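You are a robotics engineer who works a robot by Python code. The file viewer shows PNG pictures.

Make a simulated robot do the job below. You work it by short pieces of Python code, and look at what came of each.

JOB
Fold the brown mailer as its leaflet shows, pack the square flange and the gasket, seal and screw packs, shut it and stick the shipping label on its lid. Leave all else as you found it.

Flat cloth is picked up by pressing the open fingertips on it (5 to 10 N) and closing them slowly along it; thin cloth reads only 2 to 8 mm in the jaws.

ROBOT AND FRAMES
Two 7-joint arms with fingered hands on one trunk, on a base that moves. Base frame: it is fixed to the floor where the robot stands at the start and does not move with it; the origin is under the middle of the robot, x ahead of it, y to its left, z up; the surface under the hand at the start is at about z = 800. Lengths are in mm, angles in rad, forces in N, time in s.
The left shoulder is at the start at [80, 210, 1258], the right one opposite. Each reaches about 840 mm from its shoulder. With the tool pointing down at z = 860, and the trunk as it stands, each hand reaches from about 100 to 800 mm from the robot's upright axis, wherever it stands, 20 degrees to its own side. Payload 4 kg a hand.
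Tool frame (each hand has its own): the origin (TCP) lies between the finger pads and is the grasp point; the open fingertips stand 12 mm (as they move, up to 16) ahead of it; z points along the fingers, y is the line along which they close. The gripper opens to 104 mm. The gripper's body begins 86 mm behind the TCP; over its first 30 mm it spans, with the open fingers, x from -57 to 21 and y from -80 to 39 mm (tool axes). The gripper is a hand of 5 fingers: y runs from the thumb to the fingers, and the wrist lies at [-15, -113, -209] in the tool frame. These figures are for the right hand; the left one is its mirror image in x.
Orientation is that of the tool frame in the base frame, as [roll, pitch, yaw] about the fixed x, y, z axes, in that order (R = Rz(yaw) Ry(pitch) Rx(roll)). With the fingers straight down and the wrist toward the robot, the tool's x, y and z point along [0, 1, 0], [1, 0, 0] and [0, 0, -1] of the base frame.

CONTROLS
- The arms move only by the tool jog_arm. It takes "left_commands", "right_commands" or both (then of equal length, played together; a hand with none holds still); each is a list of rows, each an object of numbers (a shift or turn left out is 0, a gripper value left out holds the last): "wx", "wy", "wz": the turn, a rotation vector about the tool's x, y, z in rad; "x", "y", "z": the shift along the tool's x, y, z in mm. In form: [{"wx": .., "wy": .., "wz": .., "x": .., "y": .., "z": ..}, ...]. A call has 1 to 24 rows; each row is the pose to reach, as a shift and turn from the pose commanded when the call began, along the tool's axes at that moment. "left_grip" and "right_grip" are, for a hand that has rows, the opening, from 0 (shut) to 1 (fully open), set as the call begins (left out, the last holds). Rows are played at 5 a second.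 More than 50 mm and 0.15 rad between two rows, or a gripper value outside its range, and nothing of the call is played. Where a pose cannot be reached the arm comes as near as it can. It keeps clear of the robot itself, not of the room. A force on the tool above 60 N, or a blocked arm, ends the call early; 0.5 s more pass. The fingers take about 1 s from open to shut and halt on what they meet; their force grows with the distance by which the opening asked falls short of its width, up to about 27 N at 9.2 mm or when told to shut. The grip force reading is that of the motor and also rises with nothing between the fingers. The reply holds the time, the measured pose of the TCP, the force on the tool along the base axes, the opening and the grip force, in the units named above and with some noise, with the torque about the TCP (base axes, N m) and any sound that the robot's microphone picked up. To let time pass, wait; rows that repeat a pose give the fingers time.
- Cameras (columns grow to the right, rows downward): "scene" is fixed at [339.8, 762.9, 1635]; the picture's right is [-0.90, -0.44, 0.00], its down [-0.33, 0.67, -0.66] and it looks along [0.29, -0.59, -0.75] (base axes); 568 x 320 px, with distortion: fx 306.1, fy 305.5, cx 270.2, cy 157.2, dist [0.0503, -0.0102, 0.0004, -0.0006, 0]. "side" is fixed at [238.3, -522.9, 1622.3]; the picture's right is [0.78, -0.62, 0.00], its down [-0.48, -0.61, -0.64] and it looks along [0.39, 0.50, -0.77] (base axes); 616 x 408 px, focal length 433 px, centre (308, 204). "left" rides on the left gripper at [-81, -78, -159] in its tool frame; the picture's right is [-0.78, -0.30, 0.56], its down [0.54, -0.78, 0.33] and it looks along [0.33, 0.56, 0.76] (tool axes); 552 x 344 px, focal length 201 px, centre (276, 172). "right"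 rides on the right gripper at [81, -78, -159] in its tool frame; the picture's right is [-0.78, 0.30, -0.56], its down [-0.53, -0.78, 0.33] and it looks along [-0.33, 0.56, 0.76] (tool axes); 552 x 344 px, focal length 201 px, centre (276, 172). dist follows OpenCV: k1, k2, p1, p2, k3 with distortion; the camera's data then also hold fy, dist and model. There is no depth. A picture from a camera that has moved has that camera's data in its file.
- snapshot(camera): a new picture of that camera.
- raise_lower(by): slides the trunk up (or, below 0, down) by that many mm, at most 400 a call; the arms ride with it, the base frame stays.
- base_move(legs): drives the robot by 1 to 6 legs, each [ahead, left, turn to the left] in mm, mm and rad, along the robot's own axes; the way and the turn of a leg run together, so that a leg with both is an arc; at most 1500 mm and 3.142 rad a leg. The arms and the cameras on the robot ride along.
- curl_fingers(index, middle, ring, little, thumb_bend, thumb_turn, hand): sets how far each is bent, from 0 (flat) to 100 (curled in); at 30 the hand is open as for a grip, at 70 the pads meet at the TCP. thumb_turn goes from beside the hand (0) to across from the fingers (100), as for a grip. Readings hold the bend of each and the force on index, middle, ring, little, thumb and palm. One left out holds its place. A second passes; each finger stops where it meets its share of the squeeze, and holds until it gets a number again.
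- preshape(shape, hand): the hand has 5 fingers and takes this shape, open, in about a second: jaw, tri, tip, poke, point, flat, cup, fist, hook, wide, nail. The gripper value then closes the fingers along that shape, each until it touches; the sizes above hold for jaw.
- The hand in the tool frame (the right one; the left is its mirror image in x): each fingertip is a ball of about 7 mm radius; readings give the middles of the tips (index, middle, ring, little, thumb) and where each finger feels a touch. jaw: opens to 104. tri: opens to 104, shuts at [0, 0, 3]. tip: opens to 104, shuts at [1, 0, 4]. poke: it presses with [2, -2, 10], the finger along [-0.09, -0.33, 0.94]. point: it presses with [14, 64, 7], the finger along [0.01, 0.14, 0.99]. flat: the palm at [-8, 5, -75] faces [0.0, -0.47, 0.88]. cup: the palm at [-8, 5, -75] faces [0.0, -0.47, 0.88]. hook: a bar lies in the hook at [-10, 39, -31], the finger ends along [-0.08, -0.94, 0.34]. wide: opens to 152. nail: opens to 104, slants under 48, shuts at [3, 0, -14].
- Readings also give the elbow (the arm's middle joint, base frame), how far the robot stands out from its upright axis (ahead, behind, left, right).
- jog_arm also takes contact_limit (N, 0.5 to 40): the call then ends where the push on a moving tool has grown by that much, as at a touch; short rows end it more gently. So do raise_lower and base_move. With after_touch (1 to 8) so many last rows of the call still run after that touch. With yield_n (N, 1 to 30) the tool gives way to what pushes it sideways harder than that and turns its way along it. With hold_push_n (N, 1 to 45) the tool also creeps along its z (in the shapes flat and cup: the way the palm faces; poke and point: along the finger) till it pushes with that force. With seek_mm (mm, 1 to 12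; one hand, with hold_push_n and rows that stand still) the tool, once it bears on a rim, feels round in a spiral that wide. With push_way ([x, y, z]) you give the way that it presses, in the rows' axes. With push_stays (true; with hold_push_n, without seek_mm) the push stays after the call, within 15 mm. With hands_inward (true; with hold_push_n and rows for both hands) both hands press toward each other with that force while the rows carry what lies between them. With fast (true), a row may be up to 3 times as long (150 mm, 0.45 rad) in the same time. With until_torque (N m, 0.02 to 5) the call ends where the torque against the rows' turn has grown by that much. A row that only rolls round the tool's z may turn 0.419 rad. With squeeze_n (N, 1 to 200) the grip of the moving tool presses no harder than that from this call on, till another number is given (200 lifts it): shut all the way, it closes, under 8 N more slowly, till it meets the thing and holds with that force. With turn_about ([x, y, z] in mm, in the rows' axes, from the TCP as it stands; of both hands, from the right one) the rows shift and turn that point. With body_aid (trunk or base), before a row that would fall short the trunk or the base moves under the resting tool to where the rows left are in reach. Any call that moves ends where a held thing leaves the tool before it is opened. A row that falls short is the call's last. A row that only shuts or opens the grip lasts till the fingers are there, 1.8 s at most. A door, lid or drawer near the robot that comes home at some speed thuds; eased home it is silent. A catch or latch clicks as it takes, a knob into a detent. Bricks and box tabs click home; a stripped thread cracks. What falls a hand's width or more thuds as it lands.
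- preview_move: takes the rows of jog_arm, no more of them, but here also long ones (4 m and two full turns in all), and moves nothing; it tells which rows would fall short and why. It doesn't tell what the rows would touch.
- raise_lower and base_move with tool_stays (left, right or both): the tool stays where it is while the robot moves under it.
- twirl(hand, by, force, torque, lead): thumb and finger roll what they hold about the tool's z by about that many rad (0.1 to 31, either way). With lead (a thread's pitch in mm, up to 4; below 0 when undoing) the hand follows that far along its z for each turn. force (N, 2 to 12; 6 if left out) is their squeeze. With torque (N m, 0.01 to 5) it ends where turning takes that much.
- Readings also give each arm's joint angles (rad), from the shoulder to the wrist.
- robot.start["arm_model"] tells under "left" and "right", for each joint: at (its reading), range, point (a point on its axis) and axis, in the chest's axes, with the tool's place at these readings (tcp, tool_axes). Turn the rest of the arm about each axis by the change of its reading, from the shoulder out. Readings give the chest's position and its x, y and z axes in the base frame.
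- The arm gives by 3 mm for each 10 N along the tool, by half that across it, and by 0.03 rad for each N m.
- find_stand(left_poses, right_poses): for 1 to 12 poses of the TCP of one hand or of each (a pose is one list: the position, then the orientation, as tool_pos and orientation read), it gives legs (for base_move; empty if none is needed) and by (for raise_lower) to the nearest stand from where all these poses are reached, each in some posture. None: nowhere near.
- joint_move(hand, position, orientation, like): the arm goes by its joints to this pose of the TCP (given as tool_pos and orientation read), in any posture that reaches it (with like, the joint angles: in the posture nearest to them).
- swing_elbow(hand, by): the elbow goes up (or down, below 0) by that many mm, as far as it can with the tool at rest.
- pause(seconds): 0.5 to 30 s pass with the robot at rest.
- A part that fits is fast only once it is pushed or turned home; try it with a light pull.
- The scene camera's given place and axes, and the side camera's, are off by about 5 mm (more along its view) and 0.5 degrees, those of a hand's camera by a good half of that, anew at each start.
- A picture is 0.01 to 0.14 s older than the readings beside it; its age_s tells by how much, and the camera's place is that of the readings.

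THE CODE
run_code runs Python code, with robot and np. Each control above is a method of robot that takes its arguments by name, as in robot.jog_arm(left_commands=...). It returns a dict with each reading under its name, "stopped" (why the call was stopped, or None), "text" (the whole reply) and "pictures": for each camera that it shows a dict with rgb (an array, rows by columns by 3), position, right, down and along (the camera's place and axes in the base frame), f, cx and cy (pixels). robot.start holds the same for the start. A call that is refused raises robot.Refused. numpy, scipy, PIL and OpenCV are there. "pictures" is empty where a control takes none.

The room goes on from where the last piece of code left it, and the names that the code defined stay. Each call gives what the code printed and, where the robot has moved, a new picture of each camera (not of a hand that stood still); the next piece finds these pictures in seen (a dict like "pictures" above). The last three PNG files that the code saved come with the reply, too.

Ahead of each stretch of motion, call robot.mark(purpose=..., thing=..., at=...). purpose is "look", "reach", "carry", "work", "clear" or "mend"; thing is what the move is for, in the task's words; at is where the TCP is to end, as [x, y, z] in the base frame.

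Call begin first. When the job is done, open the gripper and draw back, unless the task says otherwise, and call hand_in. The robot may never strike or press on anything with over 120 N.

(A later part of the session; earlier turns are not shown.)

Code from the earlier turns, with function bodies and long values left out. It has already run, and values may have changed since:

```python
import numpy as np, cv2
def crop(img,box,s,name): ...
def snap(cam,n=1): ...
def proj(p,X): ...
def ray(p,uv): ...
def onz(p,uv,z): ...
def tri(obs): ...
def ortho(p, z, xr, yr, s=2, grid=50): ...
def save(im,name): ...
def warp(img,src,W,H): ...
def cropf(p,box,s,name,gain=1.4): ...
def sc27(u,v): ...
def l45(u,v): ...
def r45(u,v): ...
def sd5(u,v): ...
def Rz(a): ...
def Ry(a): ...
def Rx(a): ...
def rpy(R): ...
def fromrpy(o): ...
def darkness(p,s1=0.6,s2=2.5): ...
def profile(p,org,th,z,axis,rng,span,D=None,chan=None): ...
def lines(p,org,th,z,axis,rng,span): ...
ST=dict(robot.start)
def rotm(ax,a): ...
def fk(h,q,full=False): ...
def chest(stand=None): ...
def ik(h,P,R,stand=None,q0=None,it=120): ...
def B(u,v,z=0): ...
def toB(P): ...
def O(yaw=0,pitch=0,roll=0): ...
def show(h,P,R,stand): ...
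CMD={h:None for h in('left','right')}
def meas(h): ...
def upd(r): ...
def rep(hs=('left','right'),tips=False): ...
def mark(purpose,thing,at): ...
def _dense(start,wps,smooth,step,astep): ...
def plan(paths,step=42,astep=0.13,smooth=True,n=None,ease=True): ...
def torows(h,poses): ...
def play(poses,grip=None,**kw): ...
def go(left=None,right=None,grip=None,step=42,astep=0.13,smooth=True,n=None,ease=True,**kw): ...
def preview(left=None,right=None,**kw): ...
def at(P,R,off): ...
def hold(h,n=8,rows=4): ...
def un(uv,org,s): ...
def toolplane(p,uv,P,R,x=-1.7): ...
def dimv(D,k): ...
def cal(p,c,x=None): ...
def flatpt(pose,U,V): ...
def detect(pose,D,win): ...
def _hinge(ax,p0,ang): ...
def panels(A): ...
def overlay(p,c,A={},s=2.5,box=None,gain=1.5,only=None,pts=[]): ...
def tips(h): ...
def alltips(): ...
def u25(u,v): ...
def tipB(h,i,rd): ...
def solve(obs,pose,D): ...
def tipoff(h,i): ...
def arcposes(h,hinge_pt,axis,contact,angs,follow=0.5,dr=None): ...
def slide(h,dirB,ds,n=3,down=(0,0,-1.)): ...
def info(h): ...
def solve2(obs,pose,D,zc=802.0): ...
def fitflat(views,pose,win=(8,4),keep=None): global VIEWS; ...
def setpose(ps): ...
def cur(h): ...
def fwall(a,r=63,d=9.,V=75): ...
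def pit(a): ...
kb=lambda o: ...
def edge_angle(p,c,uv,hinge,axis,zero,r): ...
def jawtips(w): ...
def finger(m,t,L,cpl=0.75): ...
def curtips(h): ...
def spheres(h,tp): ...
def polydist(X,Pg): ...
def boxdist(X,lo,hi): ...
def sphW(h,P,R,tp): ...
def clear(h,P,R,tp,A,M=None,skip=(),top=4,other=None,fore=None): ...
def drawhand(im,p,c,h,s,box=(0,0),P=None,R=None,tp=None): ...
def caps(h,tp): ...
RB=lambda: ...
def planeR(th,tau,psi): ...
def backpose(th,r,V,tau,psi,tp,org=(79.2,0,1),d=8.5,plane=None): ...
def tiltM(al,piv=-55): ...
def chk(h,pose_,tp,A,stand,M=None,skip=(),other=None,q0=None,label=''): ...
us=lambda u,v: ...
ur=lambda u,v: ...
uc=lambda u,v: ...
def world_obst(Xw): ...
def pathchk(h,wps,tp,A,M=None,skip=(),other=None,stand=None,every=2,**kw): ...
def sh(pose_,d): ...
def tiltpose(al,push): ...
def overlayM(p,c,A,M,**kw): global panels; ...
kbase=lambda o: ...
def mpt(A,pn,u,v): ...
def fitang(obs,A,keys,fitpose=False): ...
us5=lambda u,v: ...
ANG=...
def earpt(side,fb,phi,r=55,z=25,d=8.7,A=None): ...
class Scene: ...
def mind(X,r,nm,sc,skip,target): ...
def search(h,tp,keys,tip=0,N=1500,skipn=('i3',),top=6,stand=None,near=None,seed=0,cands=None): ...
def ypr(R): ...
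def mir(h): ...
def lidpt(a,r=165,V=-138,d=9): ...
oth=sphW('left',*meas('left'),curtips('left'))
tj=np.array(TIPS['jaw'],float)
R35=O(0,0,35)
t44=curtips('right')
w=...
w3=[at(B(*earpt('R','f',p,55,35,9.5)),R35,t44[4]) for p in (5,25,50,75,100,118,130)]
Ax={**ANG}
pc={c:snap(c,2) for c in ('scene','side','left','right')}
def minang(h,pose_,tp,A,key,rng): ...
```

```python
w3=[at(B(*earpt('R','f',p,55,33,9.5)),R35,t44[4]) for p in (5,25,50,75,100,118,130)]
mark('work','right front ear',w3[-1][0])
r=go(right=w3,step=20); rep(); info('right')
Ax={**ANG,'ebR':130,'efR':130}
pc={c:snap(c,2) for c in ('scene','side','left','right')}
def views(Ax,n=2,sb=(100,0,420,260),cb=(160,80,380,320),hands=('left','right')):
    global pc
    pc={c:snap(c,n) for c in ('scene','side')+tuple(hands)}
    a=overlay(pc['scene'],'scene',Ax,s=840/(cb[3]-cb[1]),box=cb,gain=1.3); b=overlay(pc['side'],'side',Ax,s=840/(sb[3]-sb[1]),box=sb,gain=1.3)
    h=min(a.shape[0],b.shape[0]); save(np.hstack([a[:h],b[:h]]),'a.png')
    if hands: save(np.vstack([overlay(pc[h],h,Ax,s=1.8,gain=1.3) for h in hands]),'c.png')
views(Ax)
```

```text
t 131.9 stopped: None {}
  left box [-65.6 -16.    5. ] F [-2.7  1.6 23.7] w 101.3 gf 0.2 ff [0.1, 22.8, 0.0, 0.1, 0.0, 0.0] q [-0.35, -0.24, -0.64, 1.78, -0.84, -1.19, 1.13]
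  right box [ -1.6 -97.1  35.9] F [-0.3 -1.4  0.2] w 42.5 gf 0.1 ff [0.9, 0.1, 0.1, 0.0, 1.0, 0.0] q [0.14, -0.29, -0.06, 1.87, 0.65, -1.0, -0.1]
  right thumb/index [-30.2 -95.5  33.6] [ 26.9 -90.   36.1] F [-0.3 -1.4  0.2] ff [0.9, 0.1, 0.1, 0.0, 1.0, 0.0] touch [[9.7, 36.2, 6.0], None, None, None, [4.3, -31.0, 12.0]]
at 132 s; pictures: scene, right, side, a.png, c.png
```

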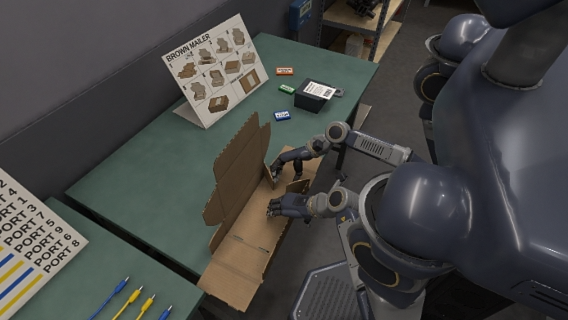

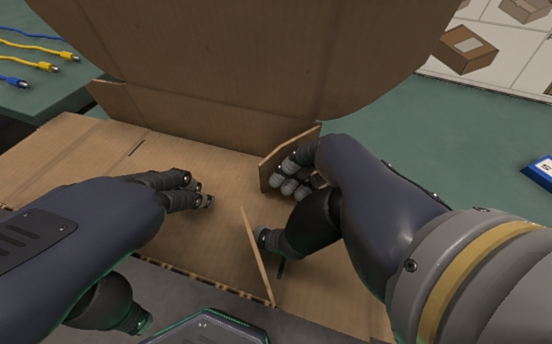

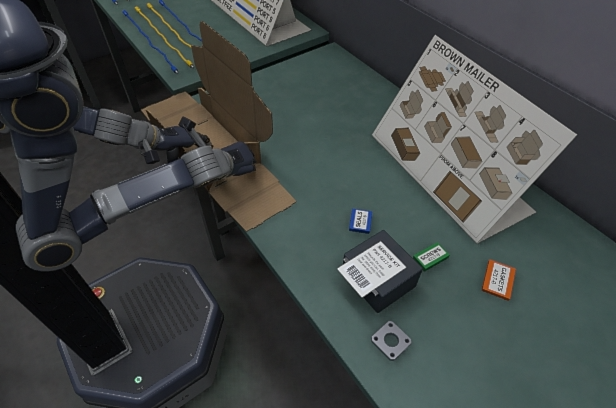

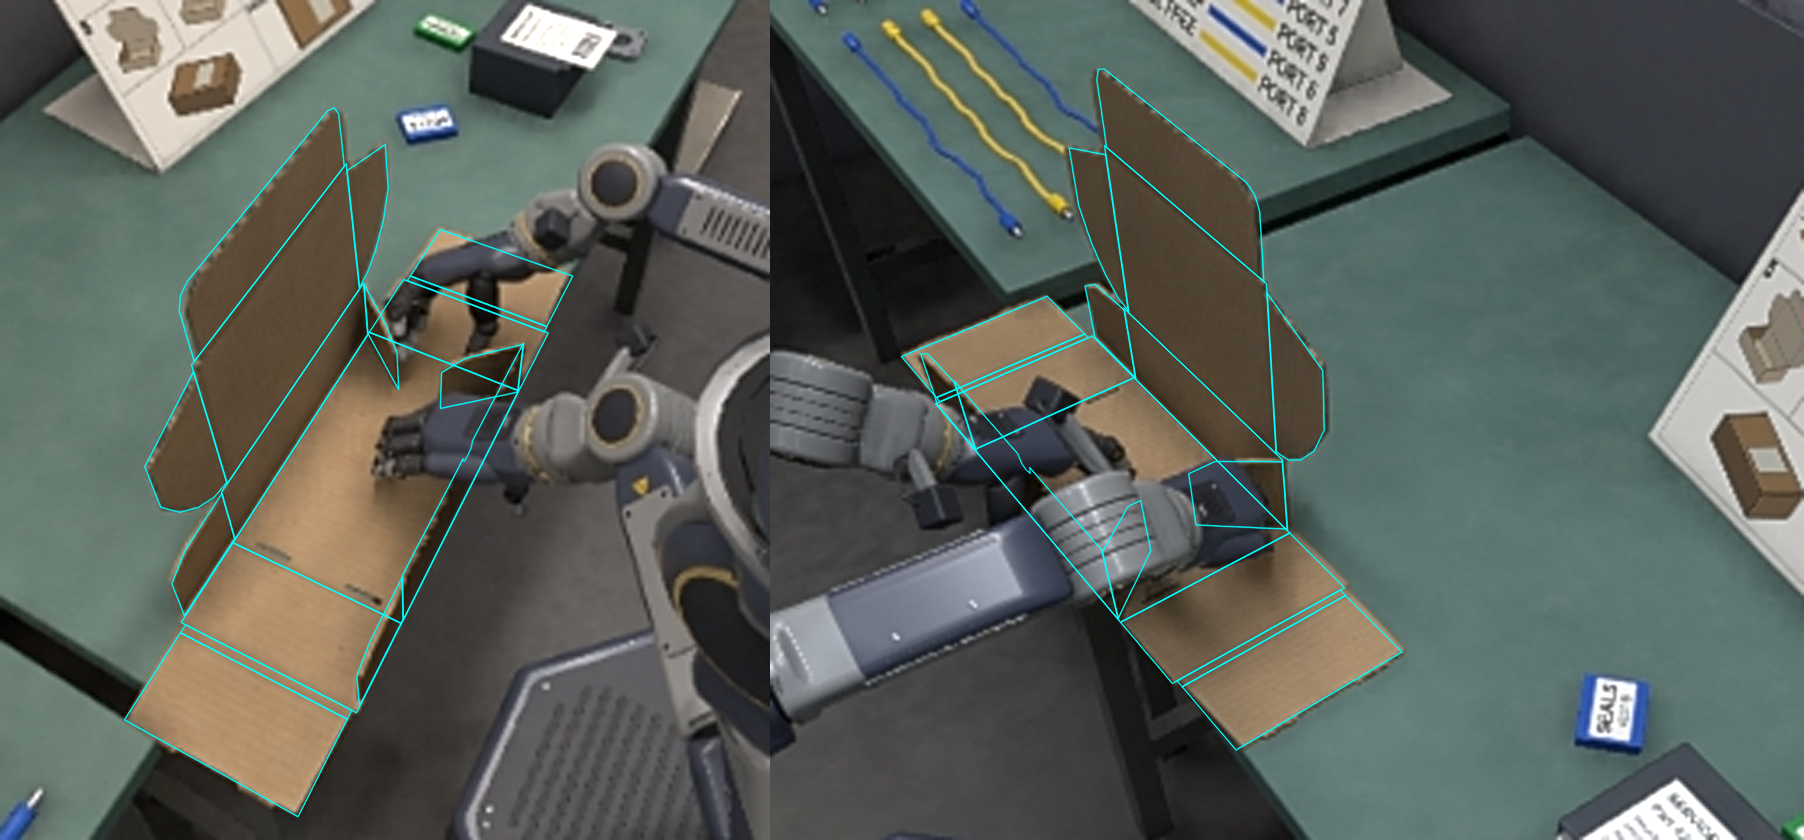

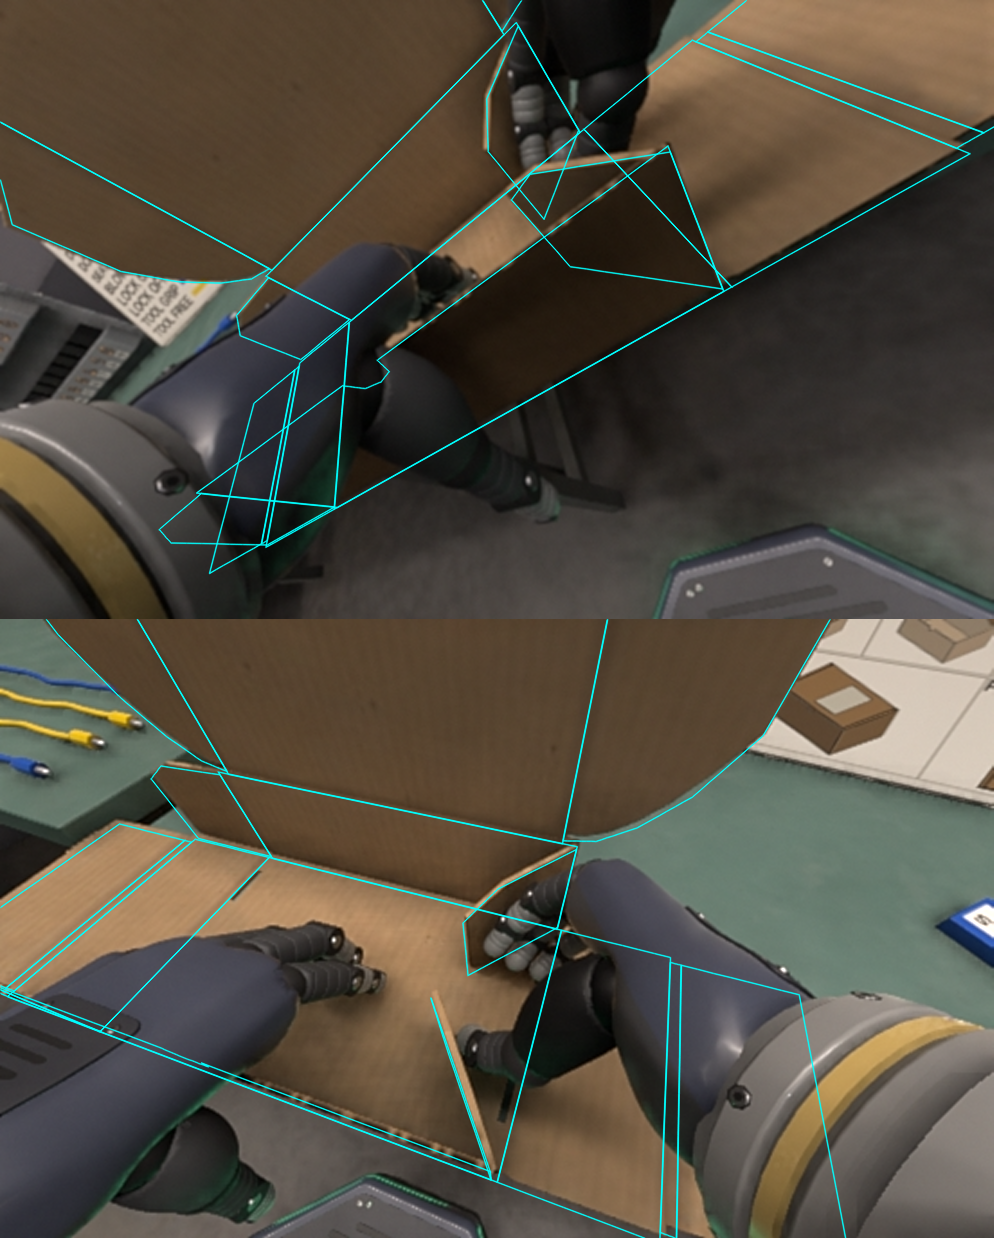

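```python
ANG.update(efR=86,f=90.5)
def seqplan(h,start,wps,**kw):
    old=CMD[h]; CMD[h]=start
    try: return plan({h:wps},**kw)[h]
    finally: CMD[h]=old
def poschk(h,pl,tp,A,skip=(),others=None,stand=None,top=6):
    q=None; worst={}; mg=9; er=0
    for i,(P,R) in enumerate(pl):
        s=ik(h,P,R,stand,q0=q,it=60); q=s['q']; mg=min(mg,s['margin']); er=max(er,s['err'])
        f=i/max(1,len(pl)-1); Ai=A(f) if callable(A) else A; tpi=tp(f) if callable(tp) else tp
        o=None if others is None else (others[i] if isinstance(others,list) else others)
        for d,n,w in clear(h,P,R,tpi,Ai,None,skip,top=30,other=o,fore=s):
            if n not in worst or d<worst[n][0]: worst[n]=(d,w,i)
    print(h,len(pl),'rows, margin %.2f err %.0f'%(mg,er),sorted([(v[0],n,v[1],v[2]) for n,v in worst.items()])[:top]); return q
L35=O(0,0,-35); mL=mir('left')
# call 1
r1=seqplan('right',cur('right'),[(B(-1,-128,52),O(0,0,31)),(B(0,-136,88),O(0,0,20))],n=4,ease=False)
c0=cur('left'); l1=[c0,(c0[0]+[0,0,6],c0[1]),(B(-67,-15,14),O(0,4)),(B(-69,-8,32),O(0,3))]
# call 2
wl=[(B(-75,50,37),O(0,1,-10)),at(B(*earpt('L','f',-12,55,33,9.5)),L35,t44[4]*mL)]
l2=seqplan('left',l1[-1],wl,n=8)
wr=[(B(0,-112,104),O(0,0,10)),(B(0,-72,98),O(0,0,2)),(B(0,-48,62),O(0,0,0)),(B(0,-45,17),O(0,0,0))]
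r2=seqplan('right',r1[-1],wr,n=8)
for l,r_ in((l1,r1),(l2,r2)):
    poschk('right',r_,t44,ANG,others=[sphW('left',*p,tj) for p in l])
    poschk('left',l,tj,ANG); poschk('left',l,t44,ANG)
    print([round(np.linalg.norm(a[0]-b[0])) for a,b in zip(l[:-1],l[1:])],[round(np.linalg.norm(a[0]-b[0])) for a,b in zip(r_[:-1],r_[1:])])
oth=sphW('right',*r2[-1],t44)
wf=[at(B(*earpt('L','f',p,55,33,9.5)),L35,t44[4]*mL) for p in (5,25,50,75,100,118,130)]
l3=seqplan('left',l2[-1],wf,step=20); poschk('left',l3,t44,lambda f:{**ANG,'efL':max(0,-12+142*f)},skip=('t3',),others=oth)
wb0=[at(B(32,160,38),L35,t44[0]*mL),at(B(60,210,46),L35,t44[0]*mL),at(B(92,210,46),L35,t44[0]*mL),at(B(*earpt('L','b',-12,55,35)),L35,t44[0]*mL)]
l4=seqplan('left',l3[-1],wb0,step=32); poschk('left',l4[2:],t44,{**ANG,'efL':86},others=oth)
wb=[at(B(*earpt('L','b',p,55,35)),L35,t44[0]*mL) for p in (5,25,50,75,100,118,130)]
l5=seqplan('left',l4[-1],wb,step=20); poschk('left',l5,t44,lambda f:{**ANG,'efL':86,'ebL':max(0,-12+142*f)},skip=('i3',),others=oth)
```

```text
right 4 rows, margin 0.48 err 0 [(-8, 'ebR', 'i2', 0), (-8, 'efR', 't3', 0), (21, 'sR', 'r3', 0), (23, 'table', 'r3', 0), (25, 'base', 'r3', 0), (26, 'f', 't2', 0)]
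left 4 rows, margin 0.67 err 0 [(-8, 'base', 'm3', 0), (-7, 'table', 'i3', 0), (-4, 'f', 'palm', 0), (75, 'b', 'm3', 1), (84, 'efL', 'palm', 0), (87, 'efR', 'palm', 0)]
left 4 rows, margin 0.67 err 0 [(-8, 'base', 'm3', 0), (-7, 'table', 'i3', 0), (-4, 'f', 'palm', 0), (84, 'efL', 'palm', 0), (87, 'efR', 'palm', 0), (92, 'sL', 'l3', 0)]
[6, 18, 19] [18, 14, 15]
right 8 rows, margin 0.43 err 0 [(3, 'base', 'i3', 7), (6, 'table', 'i3', 7), (9, 'ebR', 'i3', 0), (10, 'efR', 't3', 0), (27, 'b', 'm1', 7), (27, 'f', 't2', 5)]
left 8 rows, margin 0.43 err 0 [(9, 'sL', 'r3', 7), (10, 'pL', 'r3', 7), (12, 'iL', 'r3', 7), (12, 'table', 'r3', 7), (17, 'f', 't1', 0), (18, 'efL', 't1', 5)]
left 8 rows, margin 0.43 err 0 [(10, 'iL', 'l3', 7), (10, 'pL', 'r3', 7), (10, 'sL', 'r3', 7), (12, 'efL', 't3', 7), (12, 'f', 't3', 0), (12, 'table', 'r3', 7)]
[29, 28, 27, 27, 26, 25, 9] [15, 19, 27, 26, 28, 28, 10]
left 9 rows, margin 0.33 err 0 [(-6, 'efL', 't2', 7), (10, 'base', 'r3', 7), (10, 'iL', 'l3', 0), (10, 'pL', 'r3', 0), (10, 'sL', 'r3', 0), (12, 'table', 'r3', 0)]
left 6 rows, margin 0.60 err 0 [(7, 'ebL', 'i3', 3), (12, 'table', 'r3', 5), (13, 'sL', 'r3', 0), (14, 'iL', 'l3', 0), (14, 'pL', 'l3', 0), (15, 'table2', 'l2', 3)]
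left 9 rows, margin 0.68 err 0 [(-12, 'efL', 't2', 7), (-8, 'ebL', 'm3', 1), (10, 'base', 'r3', 7), (10, 'iL', 'r3', 1), (10, 'pL', 'r3', 1), (10, 'sL', 'r3', 1)]
at 132 s; pictures: none, as the robot has not moved
```

```python
mark('clear','right ears',r1[-1][0])
r=play({'left':l1,'right':r1}); print(r['stopped'])
l2=seqplan('left',cur('left'),wl,n=8); r2=seqplan('right',cur('right'),wr,n=8)
mark('reach','left front ear, with the right hand on the mailer floor',l2[-1][0])
r=play({'left':l2,'right':r2},grip={'left':0.42}); rep()
mark('work','mailer floor, held down',B(0,-45,13))
r=hold('right',22,4); rep(tips=True)
views(ANG)
```

```text
None
t 136.8 stopped: None {}
  left box [-71.6 174.8  34.1] F [-0.8 -0.4 -0.1] w 43.8 gf 0.0 ff [0.0, 0.1, 0.1, 0.1, 0.1, 0.0] q [-0.8, -0.88, 0.64, 1.97, 1.16, -0.53, -0.02]
  right box [ -0.4 -45.4  16.8] F [-0.3  0.2 -0.4] w 42.9 gf 0.1 ff [0.0, 0.1, 0.1, 0.1, 0.0, 0.0] q [-0.21, -0.1, -0.45, 1.82, -0.42, -1.2, 0.66]
t 138.1 stopped: None {}
  left box [-72.8 175.2  33.5] F [ 0.4  1.  -0.4] w 43.8 gf 0.1 ff [0.0, 0.0, 0.0, 0.1, 0.0, 0.0] q [-0.8, -0.88, 0.63, 1.97, 1.17, -0.53, -0.03]
    tips tool [[-5.8, 29.0, 4.0], [11.0, 29.0, 4.2], [26.5, 30.8, -0.2], [42.5, 32.3, -12.5], [0.3, -29.9, 3.0]] 
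    tips box [[-43.7, 168.2, 33.5], [-43.8, 181.8, 23.8], [-42.0, 197.1, 18.6], [-40.5, 217.3, 19.6], [-102.7, 173.7, 30.8]]
  right box [ -0.1 -43.8  14.5] F [-2.  -1.9 22.6] w 44.1 gf 0.0 ff [6.3, 0.7, 0.0, 0.0, 15.4, 0.0] q [-0.2, -0.1, -0.45, 1.8, -0.42, -1.18, 0.66]
    tips tool [[6.1, 28.7, 4.4], [-11.4, 28.7, 3.9], [-26.9, 29.6, 0.6], [-42.2, 32.3, -10.8], [-0.2, -30.1, 3.0]] 
    tips box [[28.7, -37.8, 10.2], [28.6, -55.3, 10.6], [29.5, -70.8, 13.8], [32.1, -86.2, 25.1], [-30.1, -43.9, 11.4]]
at 138 s; pictures: scene, right, left, side, a.png, c.png
```

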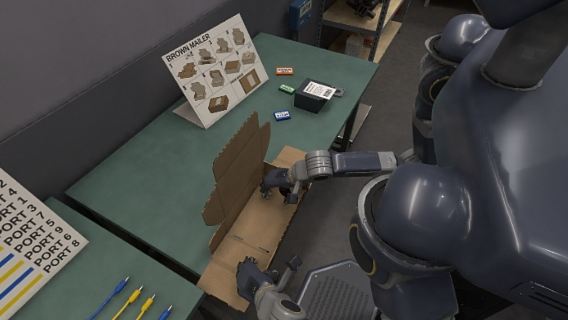

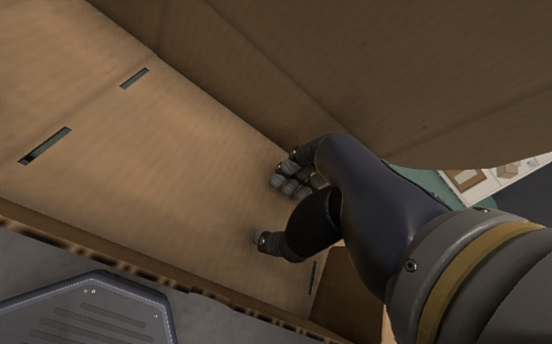

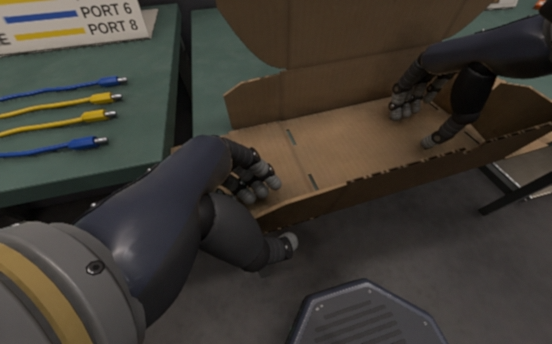

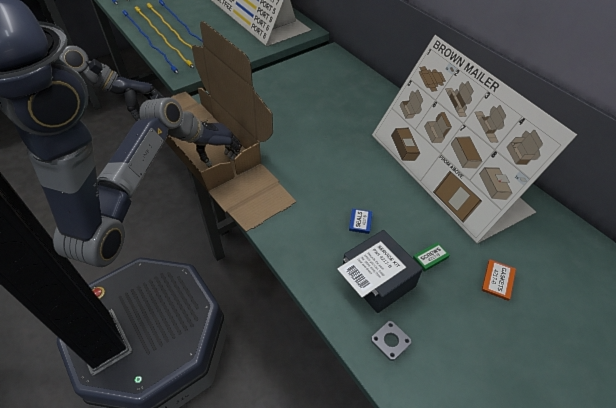

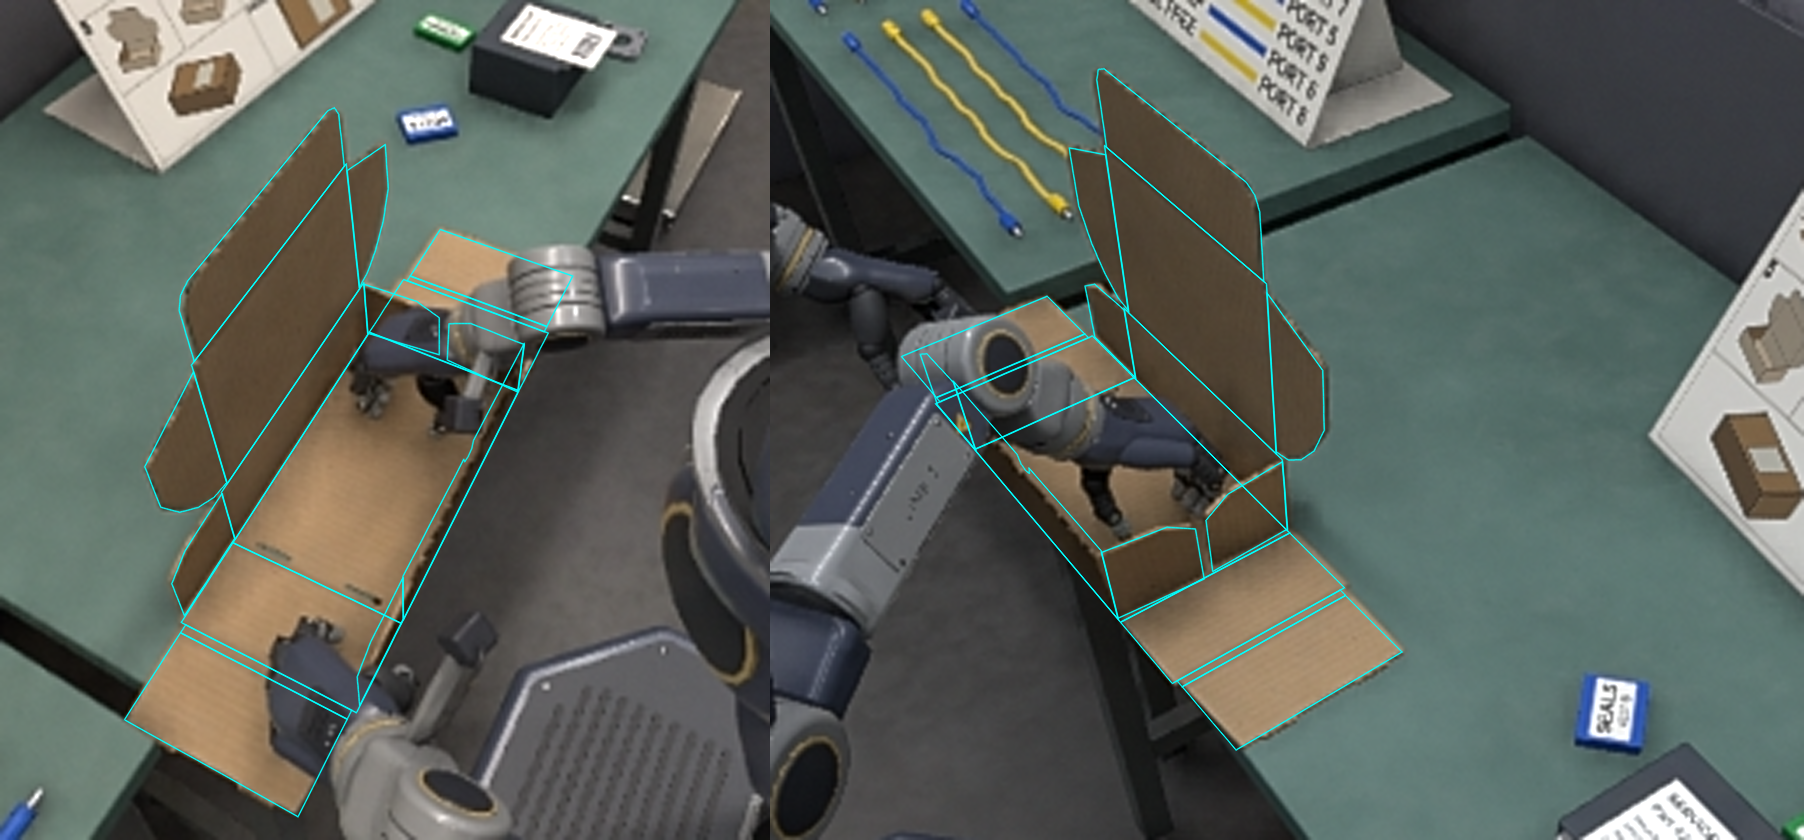

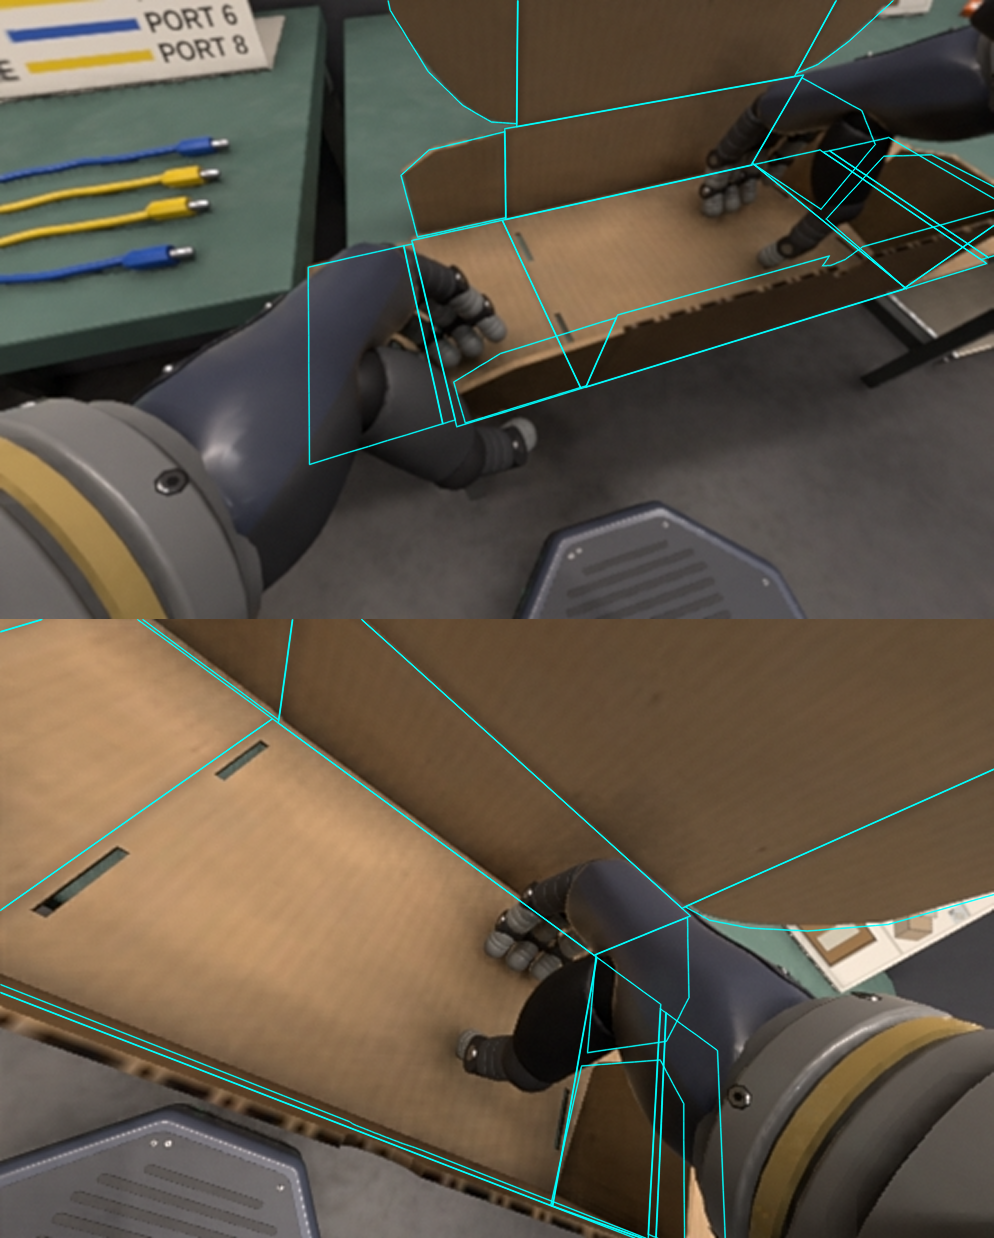

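```python
ANG.update(f=85)
tl=curtips('left')
wf=[at(B(*earpt('L','f',p,55,33,9.5)),L35,tl[4]*mL) for p in (5,25,50,75,100,118,130)]
mark('work','left front ear',wf[-1][0])
r=go(left=wf,step=20); rep(('left',)); info('left')
pA={c:snap(c,1) for c in ('scene','right')}
ok=r['stopped'] is None and np.linalg.norm(ST['left_force'])<5
if ok:
    wb0=[at(B(32,160,38),L35,tl[0]*mL),at(B(60,211,46),L35,tl[0]*mL),at(B(92,211,46),L35,tl[0]*mL),at(B(*earpt('L','b',-12,55,35)),L35,tl[0]*mL)]
    mark('reach','left back ear',wb0[-1][0])
    r=go(left=wb0,step=32); rep(); info('left')
ANG.update(efL=86)
views(ANG)
save(overlay(pA['right'],'right',{**ANG,'efL':130},s=2),'b.png')
```

```text
t 141.1 stopped: None {}
  left box [ 0.3 96.5 35.6] F [0.7 0.4 0.5] w 45.6 gf 0.0 ff [0.0, 0.1, 0.0, 0.0, 0.8, 0.0] q [-0.94, -0.51, 0.68, 1.9, 0.7, -0.7, 0.35]
  left thumb/index [-30.2  93.4  33.5] [29.3 89.4 35.7] F [0.7 0.4 0.5] ff [0.0, 0.1, 0.0, 0.0, 0.8, 0.0] touch [None, None, None, None, [-5.2, -34.0, 12.2]]
t 143.3 stopped: None {}
  left box [ 69.2 184.1  35.6] F [ 0.4  0.  -0.4] w 44.7 gf 0.0 ff [0.1, 0.1, 0.1, 0.0, 0.0, 0.0] q [-1.39, -0.57, 1.27, 1.66, 1.09, -0.77, 0.1]
  right box [  1.4 -44.7  14.3] F [-1.6 -2.5 21.5] w 44.0 gf 0.0 ff [8.6, 0.3, 0.0, 0.0, 12.5, 0.1] q [-0.2, -0.1, -0.45, 1.8, -0.42, -1.18, 0.66]
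  left thumb/index [ 39.  181.4  32.9] [ 98.2 177.1  35.6] F [ 0.4  0.  -0.4] ff [0.1, 0.1, 0.1, 0.0, 0.0, 0.0] touch None
at 143 s; pictures: scene, left, side, a.png, c.png, b.png
```

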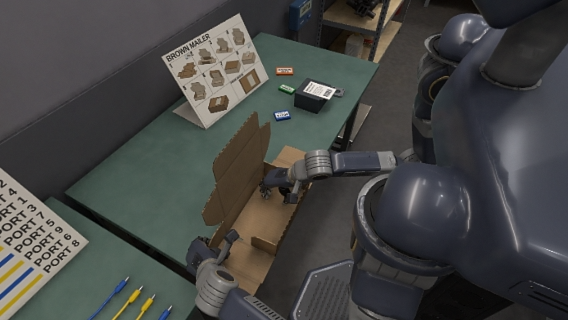

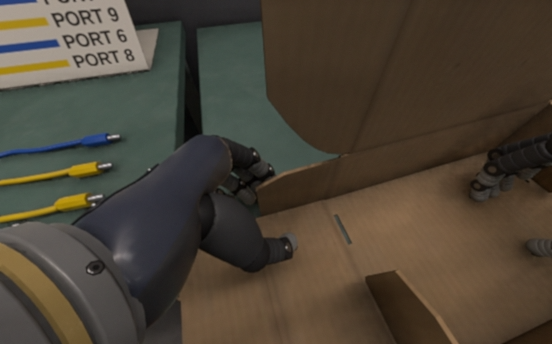

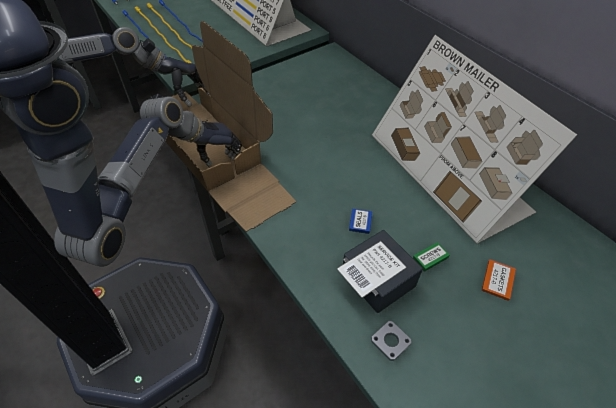

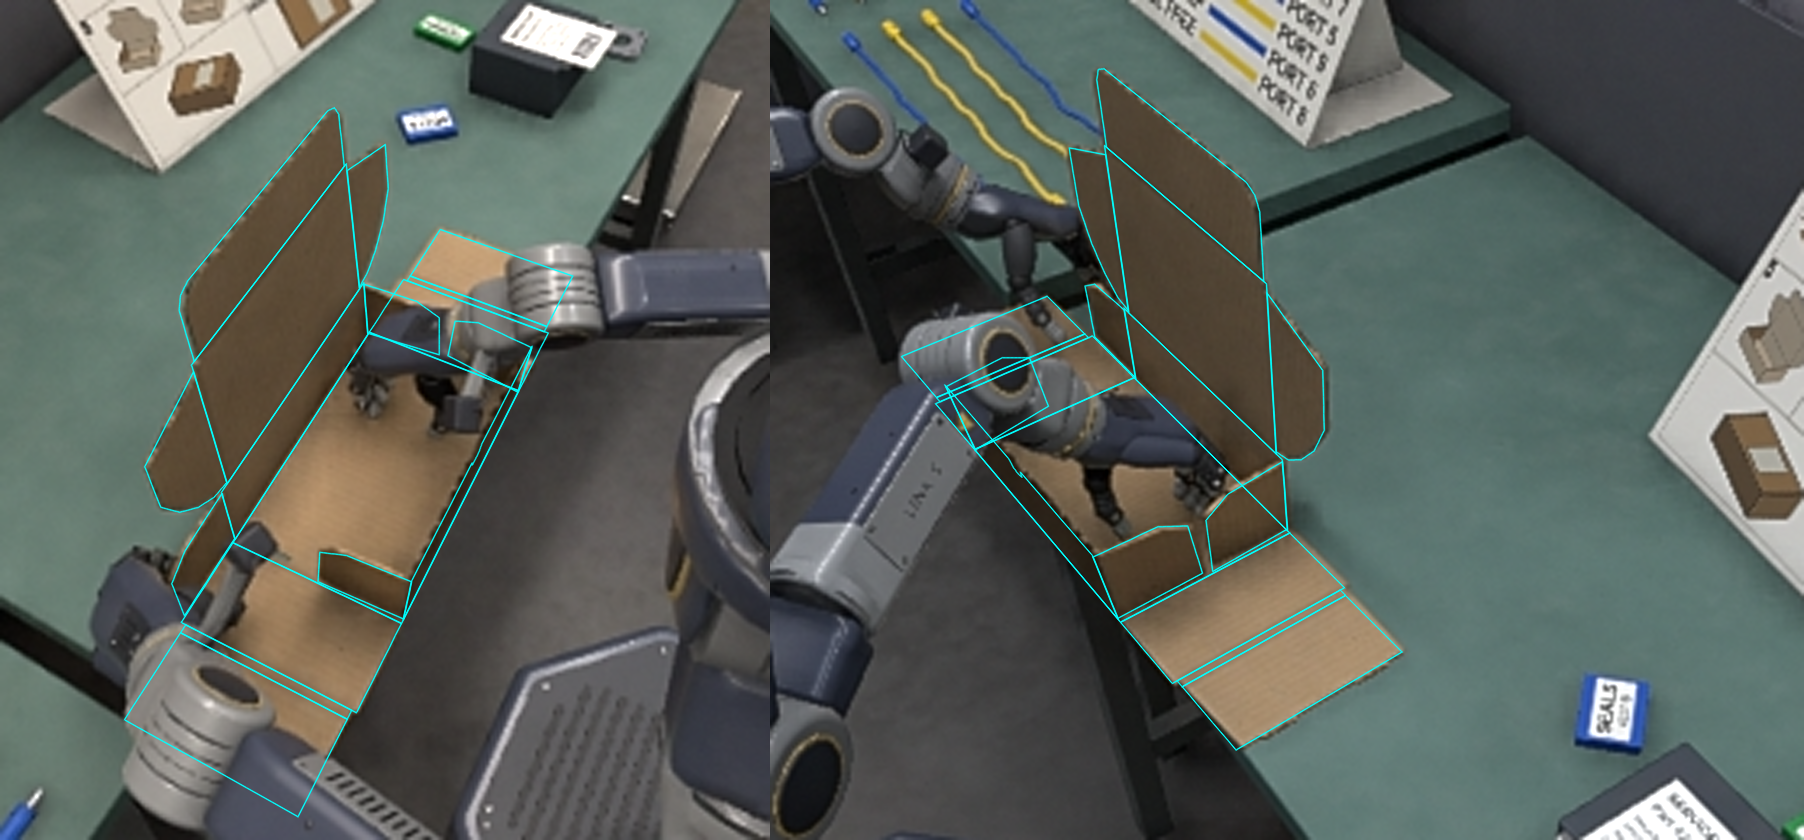

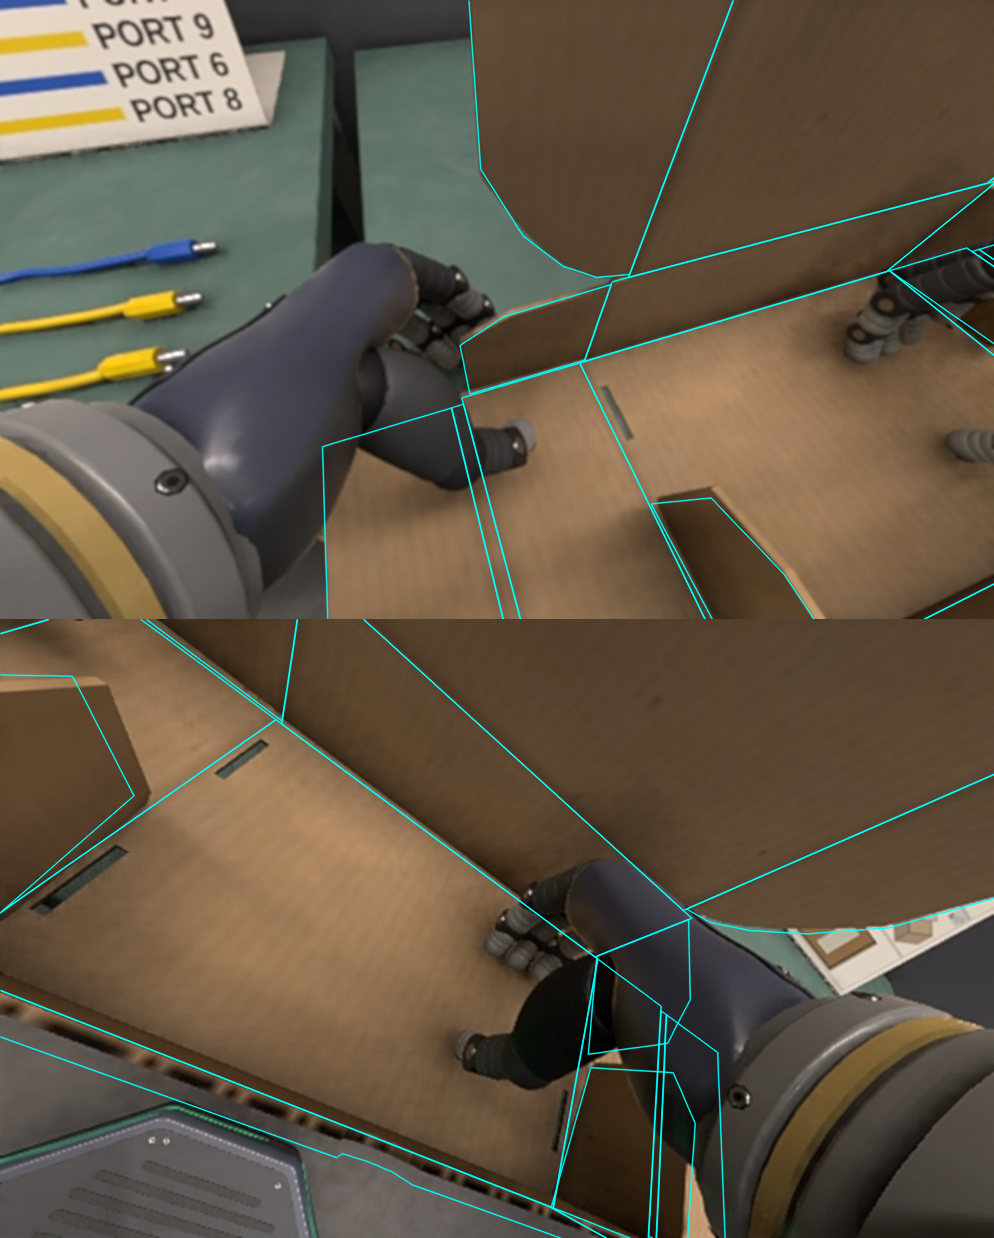

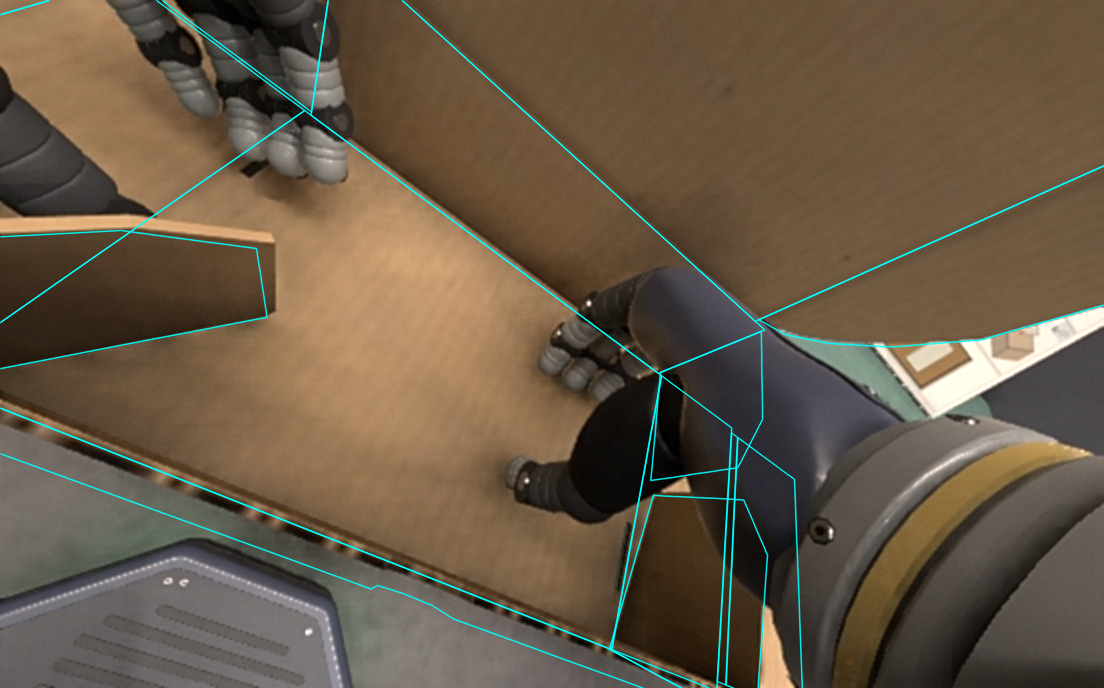

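```python
ANG.update(f=87.5,efL=89)
print([minang('left',at(B(*earpt('L','b',p,55,35)),L35,tl[0]*mL),tl,ANG,'efL',range(86,170,2)) for p in (100,118,128)])
wb=[at(B(*earpt('L','b',p,55,35)),L35,tl[0]*mL) for p in (5,25,50,75,100,118,128)]
mark('work','left back ear',wb[-1][0])
r=go(left=wb,step=20); rep(); info('left')
views({**ANG,'ebL':128,'efL':122})
```

```text
[(96, (0, 'efL', 't3')), (116, (0, 'efL', 't3')), (122, (0, 'efL', 't3'))]
t 145.4 stopped: None {}
  left box [  2.  102.5  34.8] F [-0.1  2.4 -0.2] w 42.1 gf 0.1 ff [0.9, 0.1, 0.1, 0.0, 0.7, 0.0] q [-0.97, -0.52, 0.71, 1.89, 0.71, -0.7, 0.35]
  right box [  0.9 -44.7  16.2] F [-1.8 -2.6 20.5] w 44.0 gf 0.0 ff [3.6, 1.9, 0.0, 0.0, 15.4, 0.1] q [-0.2, -0.1, -0.45, 1.81, -0.42, -1.18, 0.66]
  left thumb/index [-27.4 100.5  32.2] [29.  94.4 35.4] F [-0.1  2.4 -0.2] ff [0.9, 0.1, 0.1, 0.0, 0.7, 0.0] touch [[-10.9, 34.7, 5.4], None, None, None, [-2.7, -33.0, 12.2]]
at 145 s; pictures: scene, left, side, a.png, c.png
```

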